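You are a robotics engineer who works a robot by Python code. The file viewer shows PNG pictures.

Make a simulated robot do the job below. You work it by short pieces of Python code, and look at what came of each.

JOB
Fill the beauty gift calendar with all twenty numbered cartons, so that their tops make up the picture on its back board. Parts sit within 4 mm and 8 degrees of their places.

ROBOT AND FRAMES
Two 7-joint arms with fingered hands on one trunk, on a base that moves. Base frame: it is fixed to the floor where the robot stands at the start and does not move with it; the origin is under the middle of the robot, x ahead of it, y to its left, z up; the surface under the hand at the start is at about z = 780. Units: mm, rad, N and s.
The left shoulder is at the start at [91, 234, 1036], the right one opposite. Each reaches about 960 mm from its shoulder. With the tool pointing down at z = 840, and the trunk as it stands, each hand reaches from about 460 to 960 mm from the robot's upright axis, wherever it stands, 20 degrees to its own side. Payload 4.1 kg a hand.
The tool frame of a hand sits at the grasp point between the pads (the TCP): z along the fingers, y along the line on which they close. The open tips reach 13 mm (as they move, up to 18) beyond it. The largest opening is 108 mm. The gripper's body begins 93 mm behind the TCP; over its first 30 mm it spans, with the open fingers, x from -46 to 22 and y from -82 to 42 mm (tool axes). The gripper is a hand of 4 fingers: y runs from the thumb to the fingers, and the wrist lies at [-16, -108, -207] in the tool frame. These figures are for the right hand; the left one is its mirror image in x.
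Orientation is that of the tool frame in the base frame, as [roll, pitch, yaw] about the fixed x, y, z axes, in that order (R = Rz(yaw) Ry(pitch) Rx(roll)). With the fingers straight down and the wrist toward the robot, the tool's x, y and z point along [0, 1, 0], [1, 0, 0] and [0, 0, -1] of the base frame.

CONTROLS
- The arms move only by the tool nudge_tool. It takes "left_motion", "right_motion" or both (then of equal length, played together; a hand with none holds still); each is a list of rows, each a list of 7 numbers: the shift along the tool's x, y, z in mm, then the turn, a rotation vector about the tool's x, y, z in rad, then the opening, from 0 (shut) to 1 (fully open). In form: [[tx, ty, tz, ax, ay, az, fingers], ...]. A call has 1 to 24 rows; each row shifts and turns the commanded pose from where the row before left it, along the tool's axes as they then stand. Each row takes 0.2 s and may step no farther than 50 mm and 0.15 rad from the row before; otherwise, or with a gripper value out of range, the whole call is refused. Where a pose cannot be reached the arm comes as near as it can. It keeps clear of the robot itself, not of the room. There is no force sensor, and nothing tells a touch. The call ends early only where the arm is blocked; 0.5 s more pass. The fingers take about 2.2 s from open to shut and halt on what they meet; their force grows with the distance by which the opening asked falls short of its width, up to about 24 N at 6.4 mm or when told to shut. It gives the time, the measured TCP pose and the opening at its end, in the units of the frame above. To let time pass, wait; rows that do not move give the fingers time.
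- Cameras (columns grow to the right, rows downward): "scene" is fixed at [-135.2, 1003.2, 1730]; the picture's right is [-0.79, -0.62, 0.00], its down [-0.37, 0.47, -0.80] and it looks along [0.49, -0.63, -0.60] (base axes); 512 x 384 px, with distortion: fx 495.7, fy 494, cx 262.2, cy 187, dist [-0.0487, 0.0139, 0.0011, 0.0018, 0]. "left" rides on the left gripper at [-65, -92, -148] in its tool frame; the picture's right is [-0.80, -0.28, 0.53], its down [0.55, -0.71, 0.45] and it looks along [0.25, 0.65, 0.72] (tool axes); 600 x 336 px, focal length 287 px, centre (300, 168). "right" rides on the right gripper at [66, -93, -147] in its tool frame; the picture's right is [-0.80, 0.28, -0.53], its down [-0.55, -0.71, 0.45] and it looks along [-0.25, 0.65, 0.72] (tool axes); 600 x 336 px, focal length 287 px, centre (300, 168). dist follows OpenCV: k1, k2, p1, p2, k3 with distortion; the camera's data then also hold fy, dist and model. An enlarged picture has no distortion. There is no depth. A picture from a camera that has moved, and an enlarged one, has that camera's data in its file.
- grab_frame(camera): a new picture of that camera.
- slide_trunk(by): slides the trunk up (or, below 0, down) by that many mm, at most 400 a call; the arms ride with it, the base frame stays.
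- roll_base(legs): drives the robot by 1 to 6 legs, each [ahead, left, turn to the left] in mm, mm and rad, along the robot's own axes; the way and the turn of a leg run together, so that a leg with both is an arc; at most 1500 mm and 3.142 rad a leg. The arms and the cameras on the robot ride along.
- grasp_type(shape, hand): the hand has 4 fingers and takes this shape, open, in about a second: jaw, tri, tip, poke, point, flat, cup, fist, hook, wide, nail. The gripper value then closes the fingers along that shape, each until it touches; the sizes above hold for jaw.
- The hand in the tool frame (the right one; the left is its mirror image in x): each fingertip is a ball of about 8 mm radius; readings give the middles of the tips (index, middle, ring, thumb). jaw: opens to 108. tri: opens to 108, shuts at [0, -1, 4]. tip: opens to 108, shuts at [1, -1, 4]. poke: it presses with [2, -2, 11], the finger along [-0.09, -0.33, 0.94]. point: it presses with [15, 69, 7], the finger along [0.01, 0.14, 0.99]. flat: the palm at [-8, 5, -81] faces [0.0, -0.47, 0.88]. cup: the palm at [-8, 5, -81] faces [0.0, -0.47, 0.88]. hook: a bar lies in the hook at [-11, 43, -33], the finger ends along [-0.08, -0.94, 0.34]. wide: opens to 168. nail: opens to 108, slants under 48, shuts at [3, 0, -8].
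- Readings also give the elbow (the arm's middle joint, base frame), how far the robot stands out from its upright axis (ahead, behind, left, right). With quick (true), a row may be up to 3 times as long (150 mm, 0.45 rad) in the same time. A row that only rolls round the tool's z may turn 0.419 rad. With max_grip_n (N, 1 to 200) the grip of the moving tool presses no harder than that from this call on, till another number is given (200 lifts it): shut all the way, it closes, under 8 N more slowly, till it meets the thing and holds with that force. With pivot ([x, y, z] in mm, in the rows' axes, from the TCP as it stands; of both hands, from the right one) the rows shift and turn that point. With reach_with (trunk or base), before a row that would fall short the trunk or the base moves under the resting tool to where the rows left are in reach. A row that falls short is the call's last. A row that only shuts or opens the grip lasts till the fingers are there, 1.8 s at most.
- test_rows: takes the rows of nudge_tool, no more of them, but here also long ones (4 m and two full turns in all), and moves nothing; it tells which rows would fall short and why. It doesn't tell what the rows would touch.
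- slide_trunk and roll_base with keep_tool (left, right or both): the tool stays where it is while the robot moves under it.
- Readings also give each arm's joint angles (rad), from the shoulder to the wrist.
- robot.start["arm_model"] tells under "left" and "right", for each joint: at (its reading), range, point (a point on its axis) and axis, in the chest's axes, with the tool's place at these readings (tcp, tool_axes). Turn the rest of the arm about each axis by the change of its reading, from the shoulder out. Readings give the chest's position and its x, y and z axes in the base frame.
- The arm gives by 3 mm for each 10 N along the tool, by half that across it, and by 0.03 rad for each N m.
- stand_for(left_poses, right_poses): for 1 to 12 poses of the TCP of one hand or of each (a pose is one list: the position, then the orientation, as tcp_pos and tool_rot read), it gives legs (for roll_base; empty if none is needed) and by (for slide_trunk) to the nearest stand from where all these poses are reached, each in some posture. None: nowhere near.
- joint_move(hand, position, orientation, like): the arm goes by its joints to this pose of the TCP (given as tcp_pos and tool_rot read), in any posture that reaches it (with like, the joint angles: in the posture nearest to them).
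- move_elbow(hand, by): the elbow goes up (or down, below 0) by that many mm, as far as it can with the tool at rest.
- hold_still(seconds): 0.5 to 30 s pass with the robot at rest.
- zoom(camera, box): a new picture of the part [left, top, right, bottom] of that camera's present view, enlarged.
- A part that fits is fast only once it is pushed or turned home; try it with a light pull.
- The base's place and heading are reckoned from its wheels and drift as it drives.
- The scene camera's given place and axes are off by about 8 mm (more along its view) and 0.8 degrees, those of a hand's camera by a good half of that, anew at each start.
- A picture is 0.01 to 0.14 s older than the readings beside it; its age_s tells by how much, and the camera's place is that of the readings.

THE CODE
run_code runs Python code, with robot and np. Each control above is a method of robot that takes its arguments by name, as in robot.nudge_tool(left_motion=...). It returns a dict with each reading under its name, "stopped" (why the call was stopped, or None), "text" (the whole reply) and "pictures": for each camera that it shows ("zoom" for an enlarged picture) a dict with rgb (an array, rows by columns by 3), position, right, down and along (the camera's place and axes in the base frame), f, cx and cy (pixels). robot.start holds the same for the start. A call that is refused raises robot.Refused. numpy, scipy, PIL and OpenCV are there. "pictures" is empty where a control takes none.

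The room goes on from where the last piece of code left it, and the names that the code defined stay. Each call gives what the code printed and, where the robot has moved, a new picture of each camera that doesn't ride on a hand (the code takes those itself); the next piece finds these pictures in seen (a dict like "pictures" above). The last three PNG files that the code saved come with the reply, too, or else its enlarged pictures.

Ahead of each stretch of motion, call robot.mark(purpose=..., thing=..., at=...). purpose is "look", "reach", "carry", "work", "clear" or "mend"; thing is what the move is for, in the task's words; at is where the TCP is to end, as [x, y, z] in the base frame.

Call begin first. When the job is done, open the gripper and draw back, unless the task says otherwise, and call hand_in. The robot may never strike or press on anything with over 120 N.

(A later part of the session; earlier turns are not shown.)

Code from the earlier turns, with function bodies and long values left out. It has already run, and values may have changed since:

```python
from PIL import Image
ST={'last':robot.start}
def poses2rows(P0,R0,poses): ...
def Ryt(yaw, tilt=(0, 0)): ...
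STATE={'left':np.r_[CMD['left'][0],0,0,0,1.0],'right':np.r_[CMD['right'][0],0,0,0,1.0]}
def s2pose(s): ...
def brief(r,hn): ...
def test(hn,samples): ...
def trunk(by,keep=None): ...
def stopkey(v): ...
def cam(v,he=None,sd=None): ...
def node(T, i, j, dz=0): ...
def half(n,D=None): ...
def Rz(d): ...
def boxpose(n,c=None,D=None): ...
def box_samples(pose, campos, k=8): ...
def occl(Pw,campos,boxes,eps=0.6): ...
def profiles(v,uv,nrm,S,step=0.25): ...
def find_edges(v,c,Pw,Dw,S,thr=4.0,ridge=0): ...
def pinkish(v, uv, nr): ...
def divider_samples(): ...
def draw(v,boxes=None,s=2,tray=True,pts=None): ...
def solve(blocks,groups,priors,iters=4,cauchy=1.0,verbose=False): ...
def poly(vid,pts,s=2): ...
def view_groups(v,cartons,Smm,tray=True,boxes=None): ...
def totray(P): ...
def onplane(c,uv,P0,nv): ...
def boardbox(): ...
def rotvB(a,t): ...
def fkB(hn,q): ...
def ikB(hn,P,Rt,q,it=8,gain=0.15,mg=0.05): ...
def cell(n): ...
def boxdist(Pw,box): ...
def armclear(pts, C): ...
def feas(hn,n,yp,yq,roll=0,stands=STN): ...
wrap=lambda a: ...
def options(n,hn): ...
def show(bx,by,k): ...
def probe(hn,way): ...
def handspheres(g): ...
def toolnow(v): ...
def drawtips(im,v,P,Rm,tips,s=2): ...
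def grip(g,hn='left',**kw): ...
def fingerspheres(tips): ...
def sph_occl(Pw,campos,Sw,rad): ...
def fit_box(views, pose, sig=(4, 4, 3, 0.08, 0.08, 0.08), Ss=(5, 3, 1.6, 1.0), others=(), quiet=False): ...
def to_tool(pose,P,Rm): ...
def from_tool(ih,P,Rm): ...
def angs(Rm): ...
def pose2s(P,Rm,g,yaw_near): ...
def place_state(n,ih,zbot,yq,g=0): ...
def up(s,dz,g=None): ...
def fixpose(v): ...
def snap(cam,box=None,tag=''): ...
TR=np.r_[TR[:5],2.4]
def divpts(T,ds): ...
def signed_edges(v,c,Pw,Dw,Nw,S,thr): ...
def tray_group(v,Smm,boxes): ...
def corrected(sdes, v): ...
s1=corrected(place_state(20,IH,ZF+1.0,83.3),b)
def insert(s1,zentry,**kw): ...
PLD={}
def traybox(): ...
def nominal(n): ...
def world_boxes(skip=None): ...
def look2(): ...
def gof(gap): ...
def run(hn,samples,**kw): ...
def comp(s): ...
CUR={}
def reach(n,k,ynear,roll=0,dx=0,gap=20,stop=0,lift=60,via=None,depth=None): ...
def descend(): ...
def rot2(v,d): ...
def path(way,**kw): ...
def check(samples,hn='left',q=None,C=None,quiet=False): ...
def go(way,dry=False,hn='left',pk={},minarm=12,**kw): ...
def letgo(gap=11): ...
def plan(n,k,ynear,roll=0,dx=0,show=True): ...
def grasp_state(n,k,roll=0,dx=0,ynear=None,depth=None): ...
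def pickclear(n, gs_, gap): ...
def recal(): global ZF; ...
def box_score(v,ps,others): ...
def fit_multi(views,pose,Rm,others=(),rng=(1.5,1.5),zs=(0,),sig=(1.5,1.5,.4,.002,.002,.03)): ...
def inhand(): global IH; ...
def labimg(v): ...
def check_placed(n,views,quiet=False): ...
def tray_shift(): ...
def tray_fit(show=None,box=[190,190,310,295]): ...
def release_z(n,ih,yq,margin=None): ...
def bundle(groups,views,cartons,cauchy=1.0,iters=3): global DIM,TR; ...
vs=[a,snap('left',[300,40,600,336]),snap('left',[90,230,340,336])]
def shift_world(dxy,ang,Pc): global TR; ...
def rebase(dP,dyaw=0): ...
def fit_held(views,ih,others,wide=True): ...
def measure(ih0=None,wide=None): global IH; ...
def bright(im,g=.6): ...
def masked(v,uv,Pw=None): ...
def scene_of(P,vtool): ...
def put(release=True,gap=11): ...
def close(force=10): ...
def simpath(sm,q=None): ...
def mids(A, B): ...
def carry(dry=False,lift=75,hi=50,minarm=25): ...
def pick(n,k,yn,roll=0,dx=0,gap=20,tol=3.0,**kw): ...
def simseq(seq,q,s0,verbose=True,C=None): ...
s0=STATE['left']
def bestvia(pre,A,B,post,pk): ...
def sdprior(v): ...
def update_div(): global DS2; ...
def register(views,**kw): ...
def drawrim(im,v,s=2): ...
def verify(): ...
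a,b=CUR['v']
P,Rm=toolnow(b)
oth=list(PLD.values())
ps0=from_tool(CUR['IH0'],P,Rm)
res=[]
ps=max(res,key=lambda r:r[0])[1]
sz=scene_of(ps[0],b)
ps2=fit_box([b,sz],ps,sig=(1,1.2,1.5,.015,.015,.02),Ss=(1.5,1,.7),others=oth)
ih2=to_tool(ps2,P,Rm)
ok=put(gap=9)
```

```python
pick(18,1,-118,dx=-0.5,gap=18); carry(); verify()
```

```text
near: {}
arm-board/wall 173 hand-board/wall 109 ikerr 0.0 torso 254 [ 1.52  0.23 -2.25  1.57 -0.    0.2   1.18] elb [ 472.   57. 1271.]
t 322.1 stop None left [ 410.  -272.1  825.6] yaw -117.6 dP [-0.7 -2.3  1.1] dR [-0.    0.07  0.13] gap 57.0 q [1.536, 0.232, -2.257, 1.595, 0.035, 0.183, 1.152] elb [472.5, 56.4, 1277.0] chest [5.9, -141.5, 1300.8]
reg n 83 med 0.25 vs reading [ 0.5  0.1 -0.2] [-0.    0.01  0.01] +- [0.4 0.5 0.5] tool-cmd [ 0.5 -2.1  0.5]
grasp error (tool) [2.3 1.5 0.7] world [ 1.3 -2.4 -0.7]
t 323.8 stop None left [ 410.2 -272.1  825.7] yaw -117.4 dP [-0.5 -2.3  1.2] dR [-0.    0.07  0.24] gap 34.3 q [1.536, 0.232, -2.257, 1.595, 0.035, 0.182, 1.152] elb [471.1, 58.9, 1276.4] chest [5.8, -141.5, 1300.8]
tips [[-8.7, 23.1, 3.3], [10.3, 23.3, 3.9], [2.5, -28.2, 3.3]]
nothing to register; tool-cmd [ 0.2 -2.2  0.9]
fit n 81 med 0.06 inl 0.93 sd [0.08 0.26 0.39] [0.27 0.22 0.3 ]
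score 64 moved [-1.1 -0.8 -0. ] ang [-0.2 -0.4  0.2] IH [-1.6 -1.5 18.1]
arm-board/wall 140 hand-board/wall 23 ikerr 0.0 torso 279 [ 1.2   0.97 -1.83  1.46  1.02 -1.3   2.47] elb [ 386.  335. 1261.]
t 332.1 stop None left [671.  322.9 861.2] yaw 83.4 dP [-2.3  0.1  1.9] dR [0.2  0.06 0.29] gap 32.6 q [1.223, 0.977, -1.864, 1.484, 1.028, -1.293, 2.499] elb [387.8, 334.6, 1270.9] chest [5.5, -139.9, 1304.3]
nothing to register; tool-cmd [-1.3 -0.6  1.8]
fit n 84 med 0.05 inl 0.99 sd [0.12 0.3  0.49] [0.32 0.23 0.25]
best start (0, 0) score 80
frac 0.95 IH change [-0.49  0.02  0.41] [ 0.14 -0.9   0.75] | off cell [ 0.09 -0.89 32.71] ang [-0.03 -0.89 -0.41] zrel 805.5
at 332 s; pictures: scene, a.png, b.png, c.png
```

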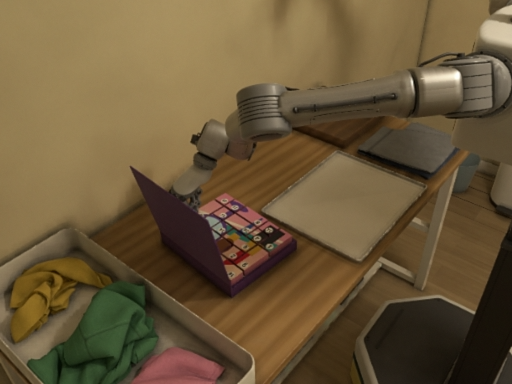

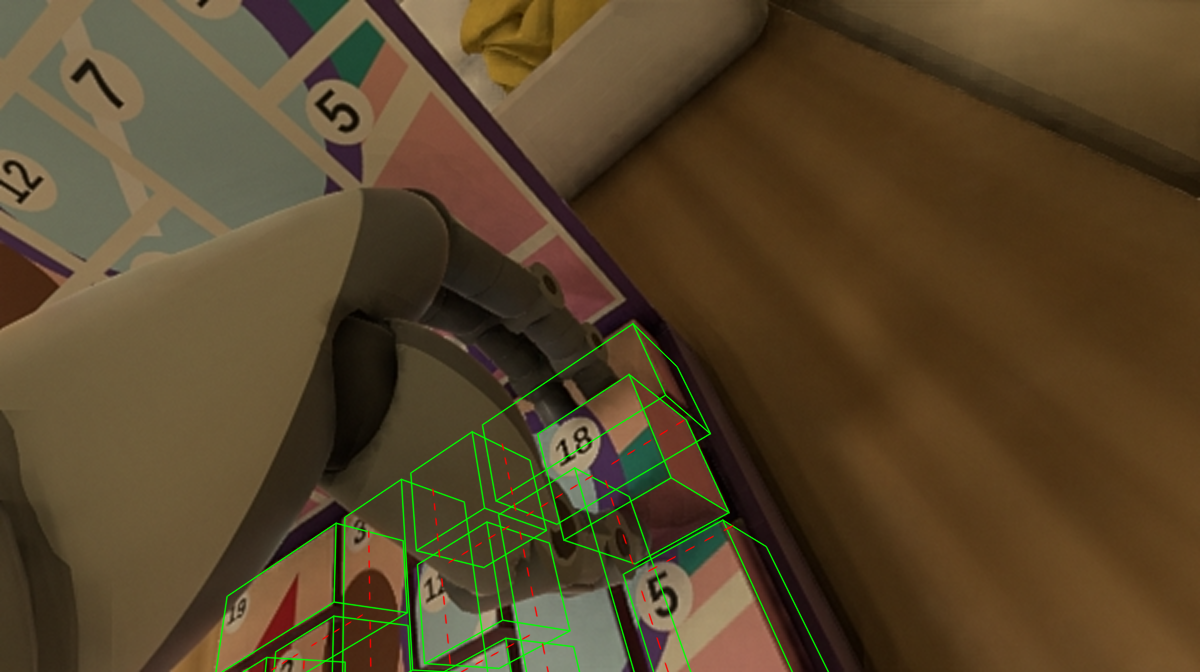

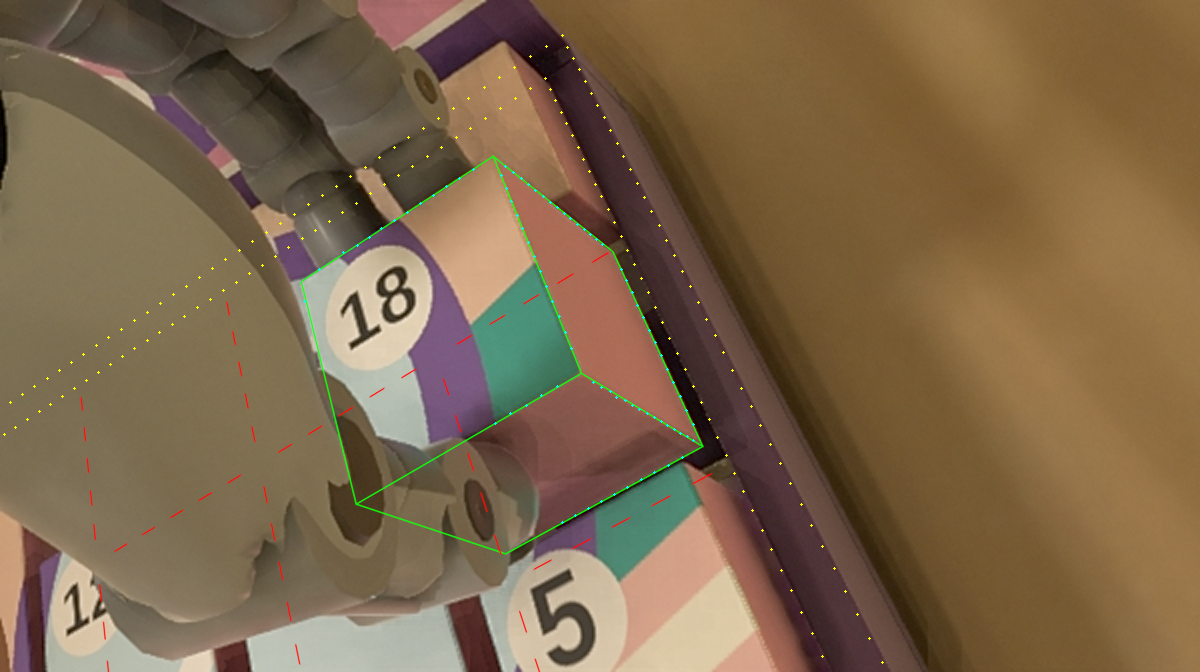

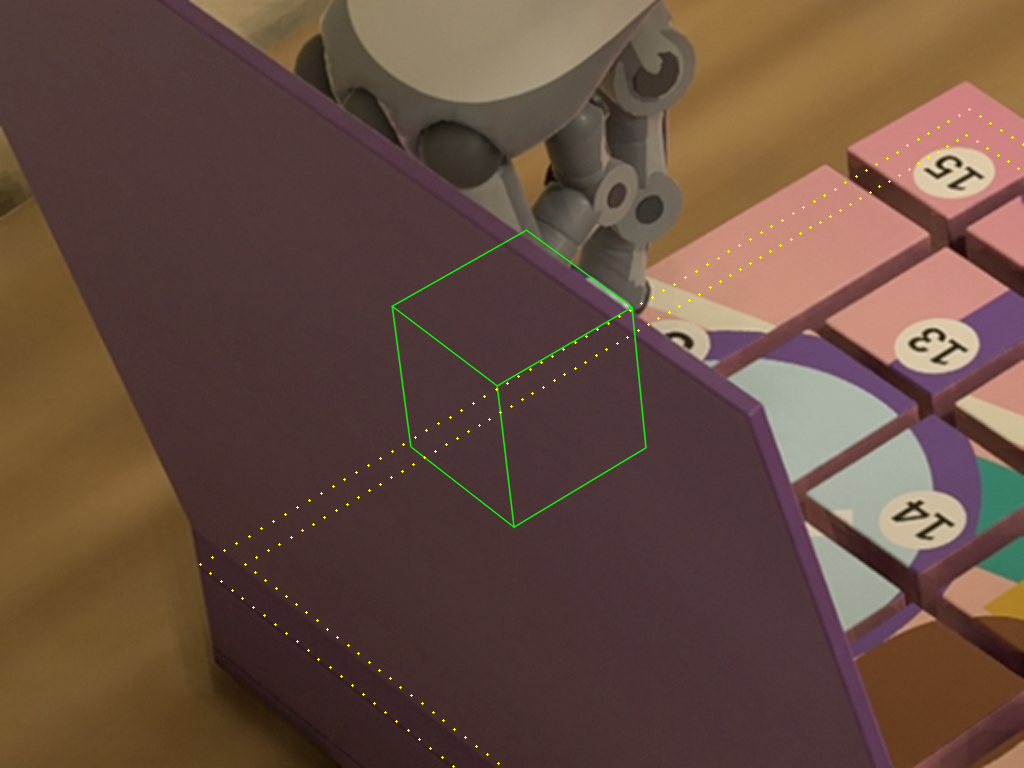

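```python
ok=put(gap=9); print(ok)
```

```text
arm-board/wall 136 hand-board/wall 19 ikerr 0.0 torso 412 [ 1.19  0.93 -1.87  1.4   1.05 -1.26  2.47] elb [ 393.  326. 1256.]
t 333.4 stop None left [670.8 325.2 846.1] yaw 84.0 dP [-2.7  1.5  1.9] dR [0.22 0.09 0.51] gap 33.3 q [1.201, 0.948, -1.861, 1.435, 1.037, -1.283, 2.485] elb [388.6, 328.0, 1258.4] chest [5.5, -139.9, 1304.3]
nothing to register; tool-cmd [-2.4  0.6  1.3]
fit n 53 med 0.05 inl 1.00 sd [0.24 0.61 0.76] [0.48 0.35 0.3 ]
in cell: score 50 IH change [ 0.11  0.08 -0.  ] off [-1.32  1.15 17.09]
t 334.9 stop None left [670.8 325.2 846.1] yaw 84.0 dP [-2.7  1.5  1.9] dR [0.23 0.2  0.51] gap 50.3 q [1.201, 0.948, -1.861, 1.435, 1.037, -1.283, 2.485] elb [388.6, 328.0, 1258.4] chest [5.5, -139.9, 1304.3]
nothing to register; tool-cmd [-2.4  0.5  1.3]
carton 18 score 42 off cell [-1.69  1.01  0.02] ang [-0.01 -0.    0.25]
True
at 335 s; pictures: scene, a.png, b.png
```

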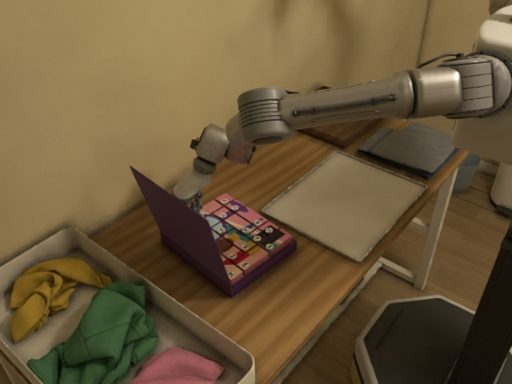

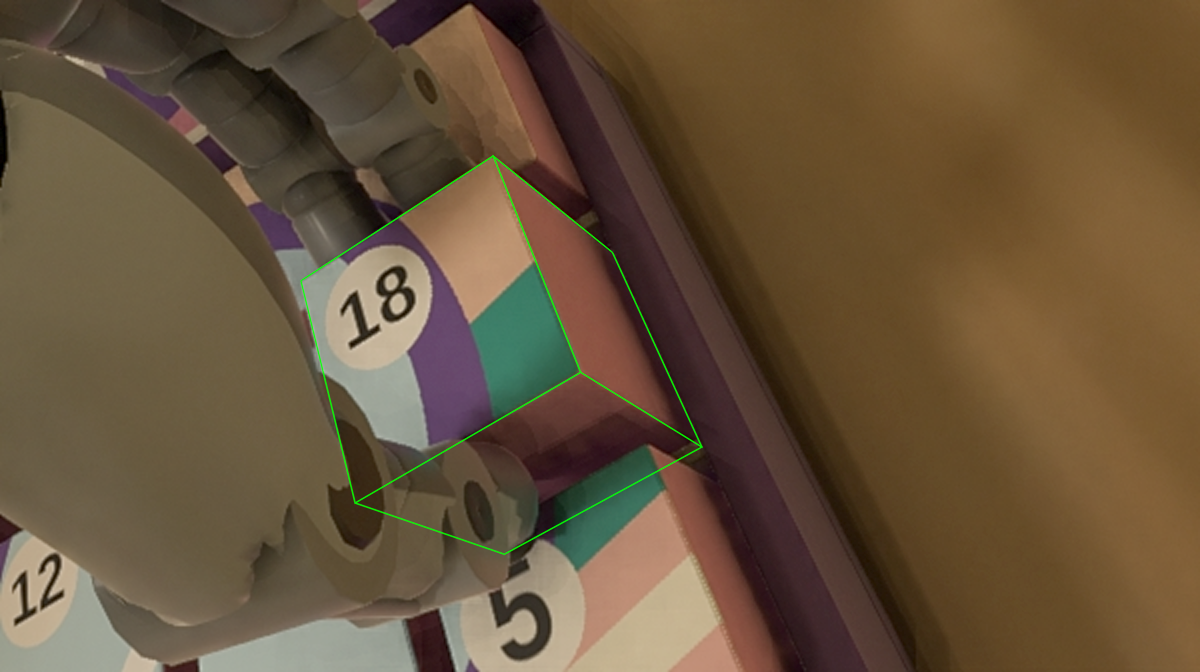

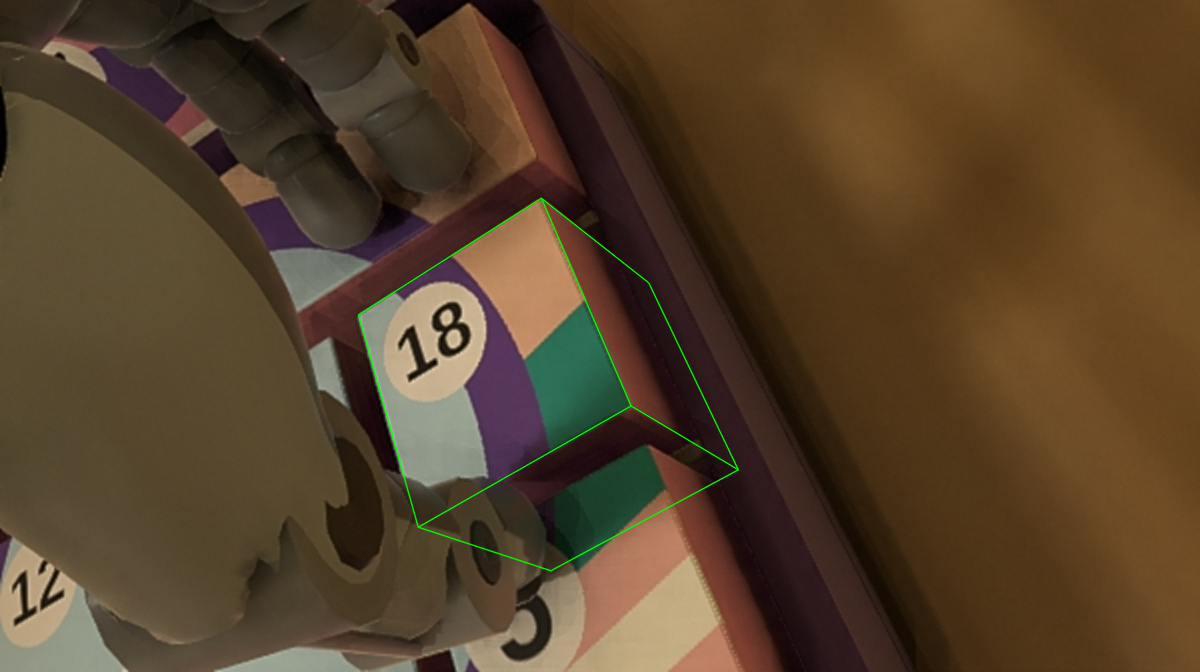

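```python
print(STATE['left'].round(1))
Cp=np.array([-65,-92,-148.]); Cr=np.array([-.8,-.28,.53]); Cd=np.array([.55,-.71,.45]); Ca=np.array([.25,.65,.72])
corn=np.array([nominal(k)[0]+[0,0,22] for k in (19,10,1,15)])
for s in ([560,130,1050,75,0,0,1],[520,100,1000,75,0,0,1],[480,120,1000,75,0,0,1],[450,130,980,70,0,0,1],[480,150,960,75,0,0,1],[450,150,1000,80,0,0,1],[420,170,980,75,0,0,1]):
    o=s2pose(np.array(s,float)); P_,R_=o[0],o[1]
    c=P_+R_@Cp; d=(corn-c)@R_
    print(s,np.c_[300+287*(d@Cr)/(d@Ca),168+287*(d@Cd)/(d@Ca)].round().tolist())
```

```text
[673.5 323.7 844.2  83.5  -0.    0.4   0.5]
[560, 130, 1050, 75, 0, 0, 1] [[262.0, 197.0], [340.0, 131.0], [284.0, 284.0], [423.0, 196.0]]
[520, 100, 1000, 75, 0, 0, 1] [[254.0, 161.0], [334.0, 89.0], [274.0, 241.0], [419.0, 142.0]]
[480, 120, 1000, 75, 0, 0, 1] [[274.0, 150.0], [358.0, 75.0], [301.0, 231.0], [457.0, 126.0]]
[450, 130, 980, 70, 0, 0, 1] [[272.0, 144.0], [354.0, 62.0], [309.0, 221.0], [464.0, 97.0]]
[480, 150, 960, 75, 0, 0, 1] [[267.0, 147.0], [361.0, 63.0], [295.0, 239.0], [477.0, 117.0]]
[450, 150, 1000, 80, 0, 0, 1] [[304.0, 138.0], [402.0, 62.0], [332.0, 226.0], [519.0, 124.0]]
[420, 170, 980, 75, 0, 0, 1] [[307.0, 132.0], [405.0, 46.0], [349.0, 220.0], [543.0, 93.0]]
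at 335 s; pictures: none, as the robot has not moved
```

```python
fin=[450,170,1010,80,0,0,1]
s=STATE['left']; w1=up(s,30); w2=np.array([650,275,940,83,0,0,s[6]])
go([w1,w2,fin],dry=True)
if ST['chk'][1]>10:
    robot.mark(purpose='clear',thing='filled gift calendar',at=[450.,170.,1010.])
    go([w1,w2,fin])
    v1=snap('left'); v2=snap('left',[280,40,600,260]); v3=snap('scene',[190,190,310,295])
    Image.fromarray(bright(v1['rgb'],.75)).resize((1200,672),Image.LANCZOS).save('a.png')
    Image.fromarray(bright(v2['rgb'],.75)).resize((v2['rgb'].shape[1]*2,v2['rgb'].shape[0]*2),Image.LANCZOS).save('b.png')
    Image.fromarray(bright(v3['rgb'],.85)).resize((v3['rgb'].shape[1]*2,v3['rgb'].shape[0]*2),Image.LANCZOS).save('c.png')
```

```text
arm-board/wall 139 hand-board/wall 19 ikerr 3.1 torso 261 [ 1.15  1.18 -1.49  2.51  1.13 -1.98  3.  ] elb [ 338.  389. 1296.]
11 left hand would fall short: row 11 (row 11: joint 4, 7 at its end (1 is at the shoulder); short by 9.0 mm and 0.0 rad; another posture of the arm reaches the last pose; with reach_with the robot looks for a place from which the rows are in reach)
arm-board/wall 139 hand-board/wall 19 ikerr 3.1 torso 261 [ 1.15  1.18 -1.49  2.51  1.13 -1.98  3.  ] elb [ 338.  389. 1296.]
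11 left hand would fall short: row 11 (row 11: joint 4, 7 at its end (1 is at the shoulder); short by 9.0 mm and 0.0 rad; another posture of the arm reaches the last pose; with reach_with the robot looks for a place from which the rows are in reach)
Traceback (most recent call last):
  File "code95", line 6, in <module>
    go([w1,w2,fin])
    ~~^^^^^^^^^^^^^
  File "code29", line 25, in go
    if not dry: raise RuntimeError('not clear or not in reach')
                ^^^^^^^^^^^^^^^^^^^^^^^^^^^^^^^^^^^^^^^^^^^^^^^
RuntimeError: not clear or not in reach
at 335 s; pictures: scene
```

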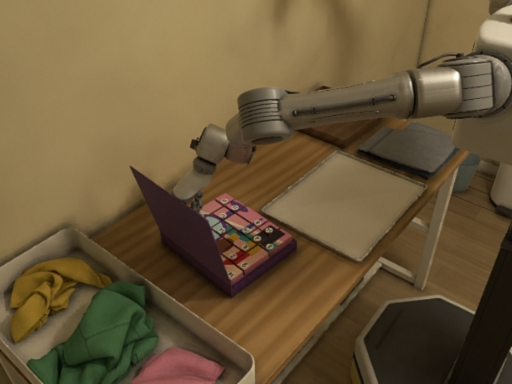

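```python
for fin in ([470,190,980,72,0,0,1],[470,200,990,65,0,0,1],[480,200,980,70,0,0,1],[490,190,990,75,0,0,1],[470,200,1000,55,0,0,1]):
    o=s2pose(np.array(fin,float)); P_,R_=o[0],o[1]
    c=P_+R_@Cp; d=(corn-c)@R_
    print(fin,np.c_[300+287*(d@Cr)/(d@Ca),168+287*(d@Cd)/(d@Ca)].round().tolist())
    go([w1,w2,fin],dry=True)
```

```text
[470, 190, 980, 72, 0, 0, 1] [[285.0, 167.0], [379.0, 79.0], [327.0, 265.0], [515.0, 134.0]]
arm-board/wall 139 hand-board/wall 19 ikerr 0.0 torso 269 [ 1.36  1.21 -1.88  2.46  0.94 -1.71  2.9 ] elb [ 342.  385. 1346.]
10 every row is in reach
[470, 200, 990, 65, 0, 0, 1] [[282.0, 185.0], [366.0, 93.0], [337.0, 280.0], [502.0, 134.0]]
arm-board/wall 139 hand-board/wall 19 ikerr 0.0 torso 263 [ 1.36  1.28 -1.91  2.5   0.83 -1.67  2.77] elb [ 323.  400. 1355.]
10 every row is in reach
[480, 200, 980, 70, 0, 0, 1] [[281.0, 179.0], [374.0, 89.0], [326.0, 281.0], [512.0, 143.0]]
arm-board/wall 139 hand-board/wall 19 ikerr 0.0 torso 279 [ 1.36  1.24 -1.89  2.44  0.9  -1.67  2.83] elb [ 335.  391. 1349.]
10 every row is in reach
[490, 190, 990, 75, 0, 0, 1] [[285.0, 174.0], [381.0, 92.0], [319.0, 276.0], [509.0, 159.0]]
arm-board/wall 139 hand-board/wall 19 ikerr 0.0 torso 293 [ 1.39  1.2  -1.85  2.41  1.02 -1.71  2.9 ] elb [ 348.  379. 1353.]
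10 every row is in reach
[470, 200, 1000, 55, 0, 0, 1] [[273.0, 206.0], [342.0, 109.0], [342.0, 290.0], [471.0, 129.0]]
arm-board/wall 139 hand-board/wall 19 ikerr 3.8 torso 256 [ 1.81  1.2  -2.49  2.51  0.7  -1.35  2.83] elb [ 344.  355. 1451.]
10 left hand would fall short: row 10 (row 10: joint 3, 4 at its end (1 is at the shoulder); short by 7.0 mm and 0.017 rad; another posture of the arm reaches the last pose; with reach_with the robot looks for a place from which the rows are in reach)
at 335 s; pictures: scene
```

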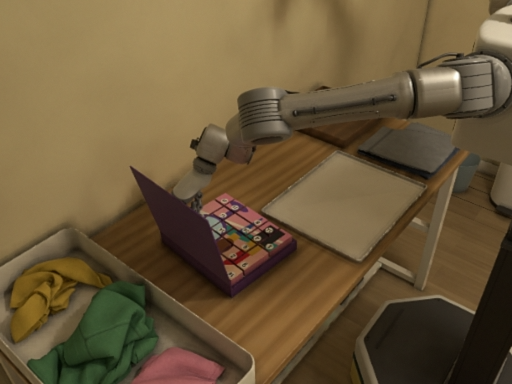

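```python
fin=[470,170,980,74,0,0,1]
robot.mark(purpose='clear',thing='filled gift calendar',at=[470.,170.,980.])
go([w1,w2,fin])
v1=snap('left'); v2=snap('left',[250,50,600,290]); v3=snap('scene',[190,190,310,295])
Image.fromarray(bright(v1['rgb'],.75)).resize((1200,672),Image.LANCZOS).save('a.png')
Image.fromarray(bright(v2['rgb'],.75)).resize((v2['rgb'].shape[1]*2,v2['rgb'].shape[0]*2),Image.LANCZOS).save('b.png')
Image.fromarray(bright(v3['rgb'],.85)).resize((v3['rgb'].shape[1]*2,v3['rgb'].shape[0]*2),Image.LANCZOS).save('c.png')
```

```text
arm-board/wall 139 hand-board/wall 19 ikerr 0.0 torso 268 [ 1.37  1.15 -1.86  2.46  1.   -1.74  2.97] elb [ 359.  370. 1341.]
t 337.5 stop None left [468.4 169.9 982.2] yaw 74.4 dP [-1.6 -0.1  2.2] dR [0.29 0.27 0.38] gap 106.3 q [1.381, 1.152, -1.861, 2.47, 1.016, -1.752, 2.991] elb [356.5, 369.4, 1341.0] chest [5.8, -139.5, 1307.9]
at 338 s; pictures: scene, a.png, b.png, c.png
```

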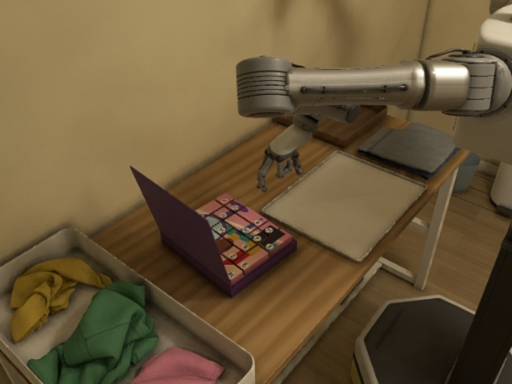

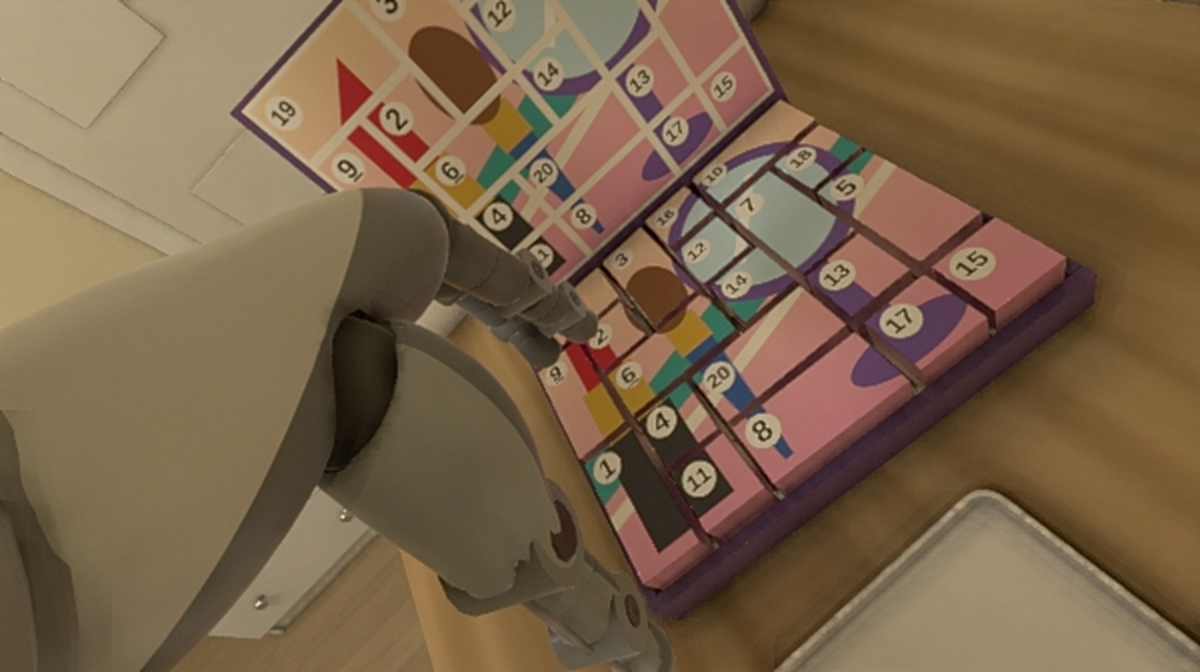

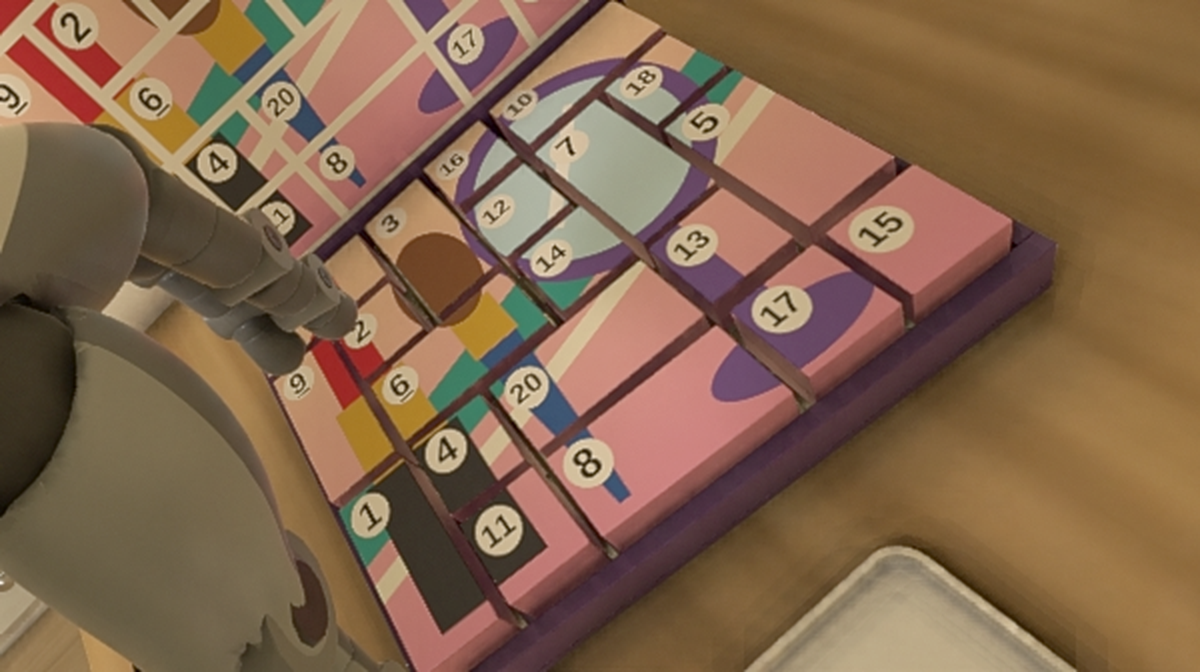

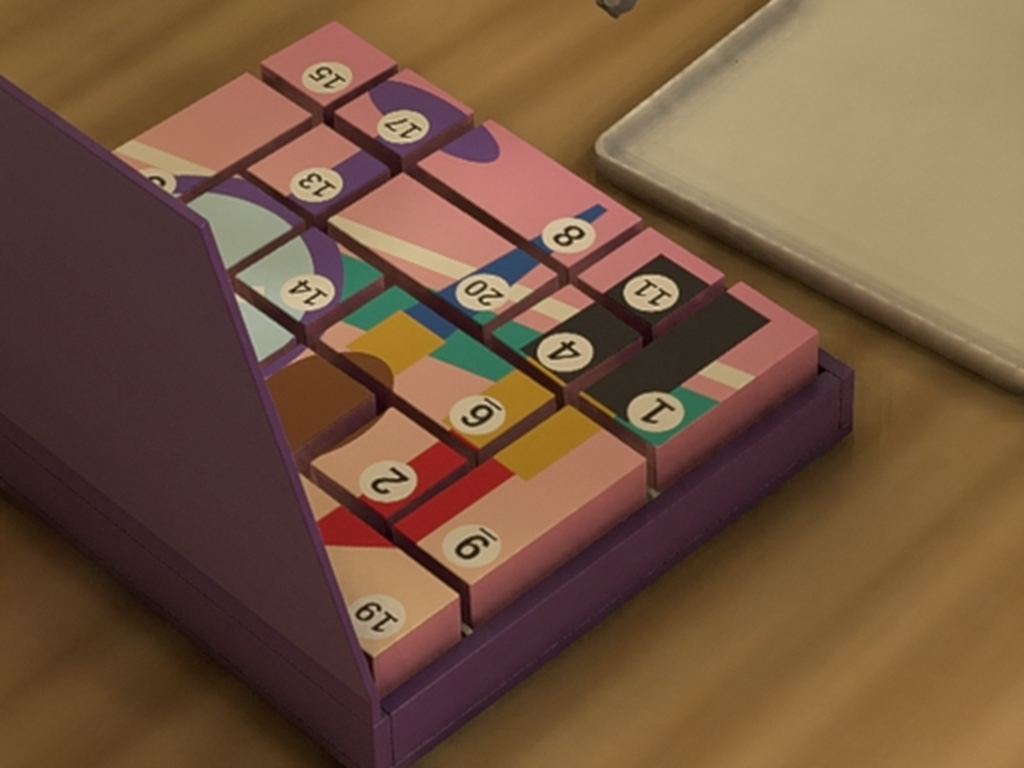

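```python
v2=snap('left',[250,50,600,290]); v4=snap('left',[290,60,470,190]); v5=snap('left',[270,130,470,300]); v6=snap('left',[380,80,560,220])
vs=tray_fit()
try: register([v2,v4,v5,v6])
except Exception as e: print('reg',e)
FIN={}
for n in sorted(PLD):
    try: FIN[n]=check_placed(n,[v2,v4,v5,v6,vs])
    except Exception as e: print(n,'err',e)
Image.fromarray(bright(draw(v2,list(PLD.values()),tray=False),.75)).save('a.png')
Image.fromarray(bright(draw(vs,list(PLD.values()),tray=False),.85)).save('b.png')
s0=robot.start['pictures']['scene']['rgb']; s1=snap('scene')['rgb']
Image.fromarray(np.hstack([s0,s1])).resize((1536,576),Image.LANCZOS).save('c.png')
```

```text
Traceback (most recent call last):
  File "code98", line 2, in <module>
    vs=tray_fit()
  File "code39", line 7, in tray_fit
    print('tray moved',(T-T0)[:3].round(2),'n',len(rs[0]),'med %.2f'%np.median(np.abs(rs[0])))
                                                   ~~^^^
IndexError: list index out of range
at 338 s; pictures: 674_zoom.png, 675_zoom.png, 676_zoom.png
```

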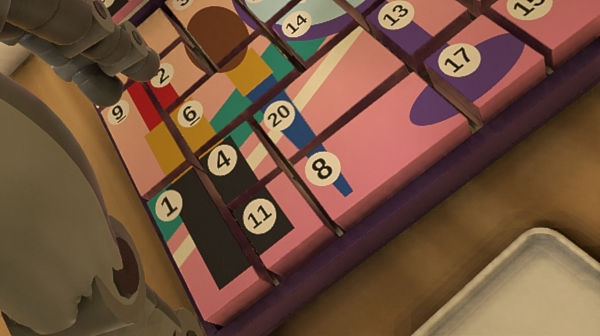

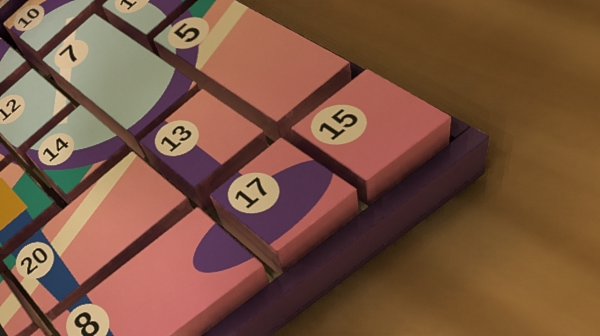

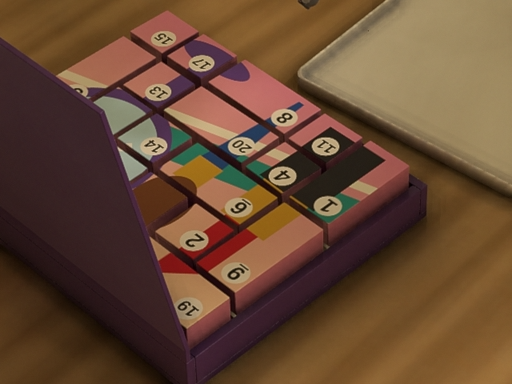

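```python
vs=snap('scene',[190,190,310,295])
FIN={}
for n in sorted(PLD):
    try: FIN[n]=check_placed(n,[v2,v4,v5,v6,vs])
    except Exception as e: print(n,'err',e)
Image.fromarray(drawrim(bright(draw(v2,[],tray=False),.75),v2)).save('a.png')
Image.fromarray(drawrim(bright(draw(vs,list(PLD.values()),tray=False),.85),vs)).save('b.png')
s0=robot.start['pictures']['scene']['rgb']; s1=snap('scene')['rgb']
Image.fromarray(np.hstack([s0,s1])).resize((1536,576),Image.LANCZOS).save('c.png')
```

```text
carton 1 score 226 off cell [0.46 0.61 2.3 ] ang [ 0.09  0.07 -0.47]
carton 2 score 159 off cell [-1.85 -0.67  2.27] ang [0.01 0.01 0.2 ]
carton 3 score 160 off cell [0.27 0.49 1.81] ang [0.1  0.   0.78]
carton 4 score 100 off cell [-0.55  0.62  1.48] ang [-0.04 -0.01 -0.14]
carton 5 score 302 off cell [-1.24  0.73  2.12] ang [ 0.06  0.   -0.13]
carton 6 score 270 off cell [-0.51  0.29  2.34] ang [0.05 0.01 0.05]
carton 7 score 293 off cell [-0.95 -0.67  2.3 ] ang [-0.03  0.03 -0.06]
carton 8 score 333 off cell [-0.86 -0.21  2.16] ang [ 0.15  0.02 -0.93]
carton 9 score 238 off cell [-0.22  0.41  2.39] ang [ 0.05 -0.12 -0.47]
carton 10 score 66 off cell [1.09 0.19 0.27] ang [0.03 0.01 0.56]
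carton 11 score 100 off cell [-0.24 -0.15 -0.07] ang [ 0.05 -0.01  0.69]
carton 12 score 169 off cell [-1.93 -0.79  2.16] ang [ 0.08 -0.04  0.07]
carton 13 score 244 off cell [-1.39  1.4   2.17] ang [ 0.05  0.05 -0.22]
carton 14 score 234 off cell [ 0.33 -0.77  2.24] ang [ 0.06 -0.06  0.35]
carton 15 score 224 off cell [-0.77 -0.19  2.07] ang [ 0.09 -0.03 -1.5 ]
carton 16 score 66 off cell [-0.35  0.3   0.25] ang [-0.01  0.02 -1.18]
carton 17 score 283 off cell [ 0.4  -0.04  2.06] ang [ 0.12 -0.04 -0.2 ]
carton 18 score 129 off cell [-0.63  1.42  0.8 ] ang [ 0.06 -0.05  0.07]
carton 19 score 116 off cell [-0.3  -0.73  2.16] ang [-0.03 -0.11 -0.41]
carton 20 score 368 off cell [-0.61 -0.48  2.3 ] ang [ 0.11 -0.    0.19]
at 338 s; pictures: a.png, b.png, c.png
```

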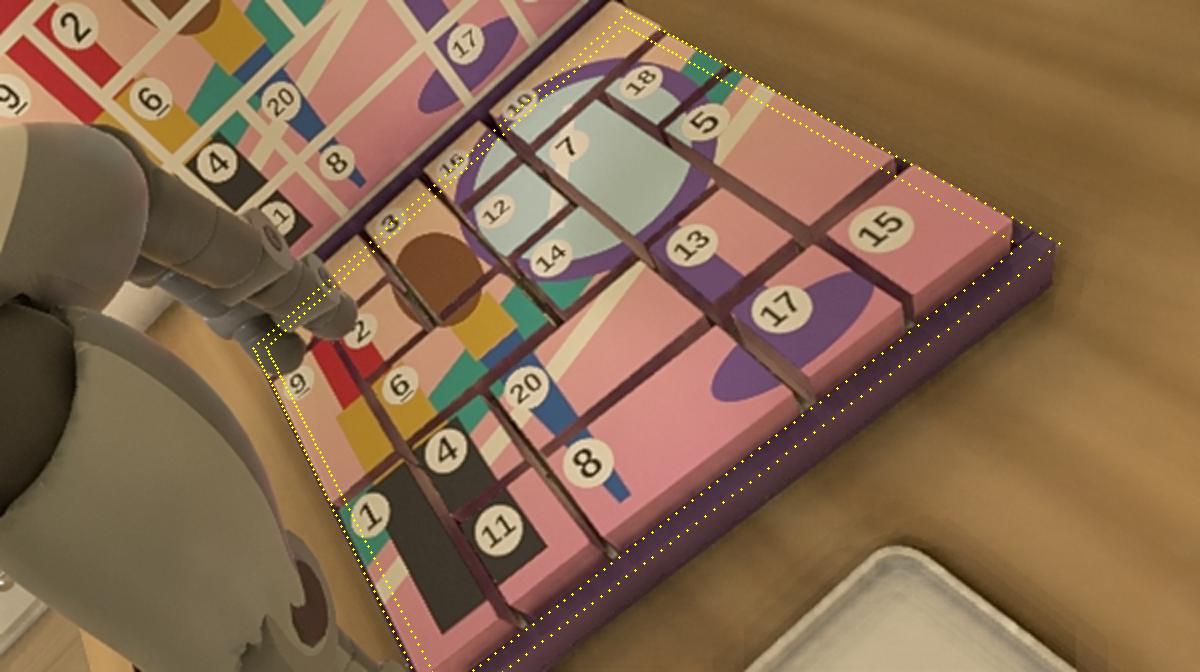

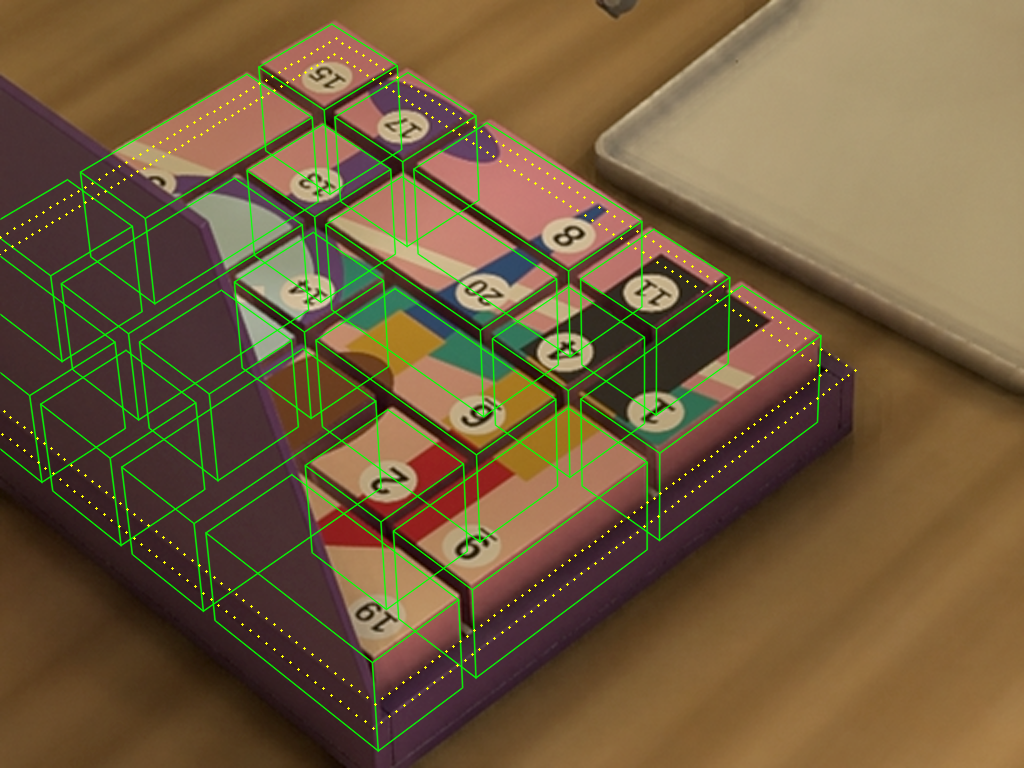

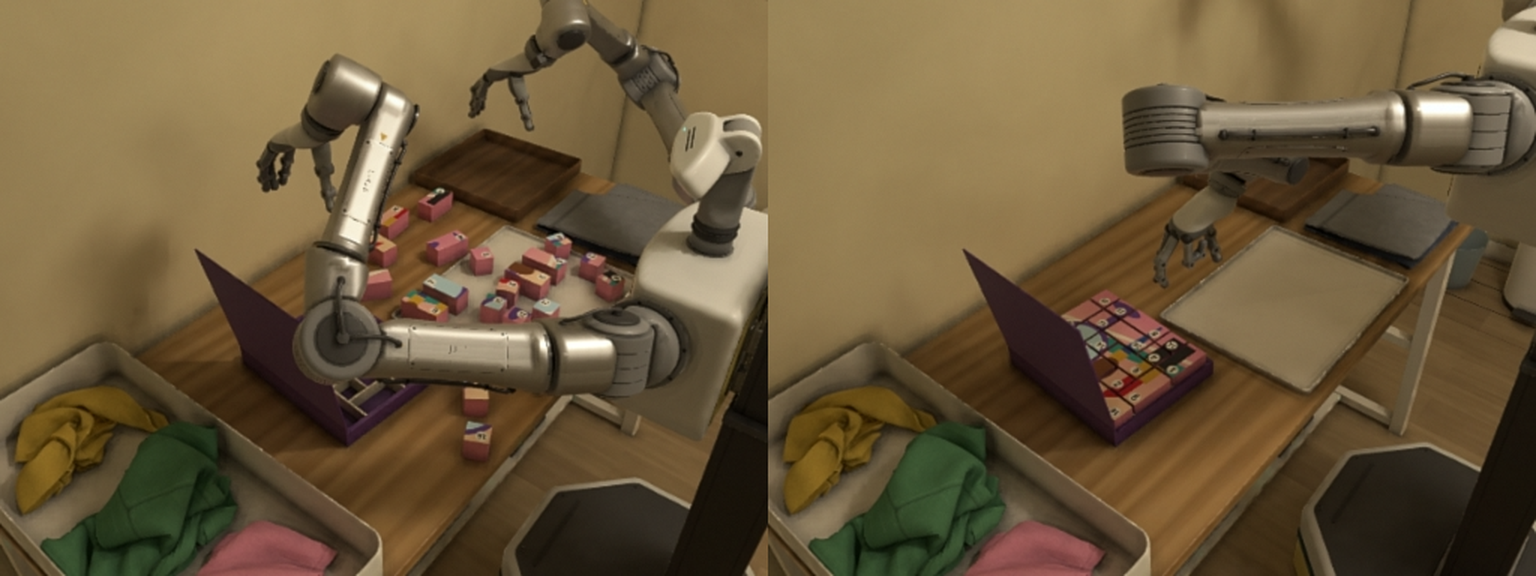

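Request:
hand_in()

```text
Handed in.
```

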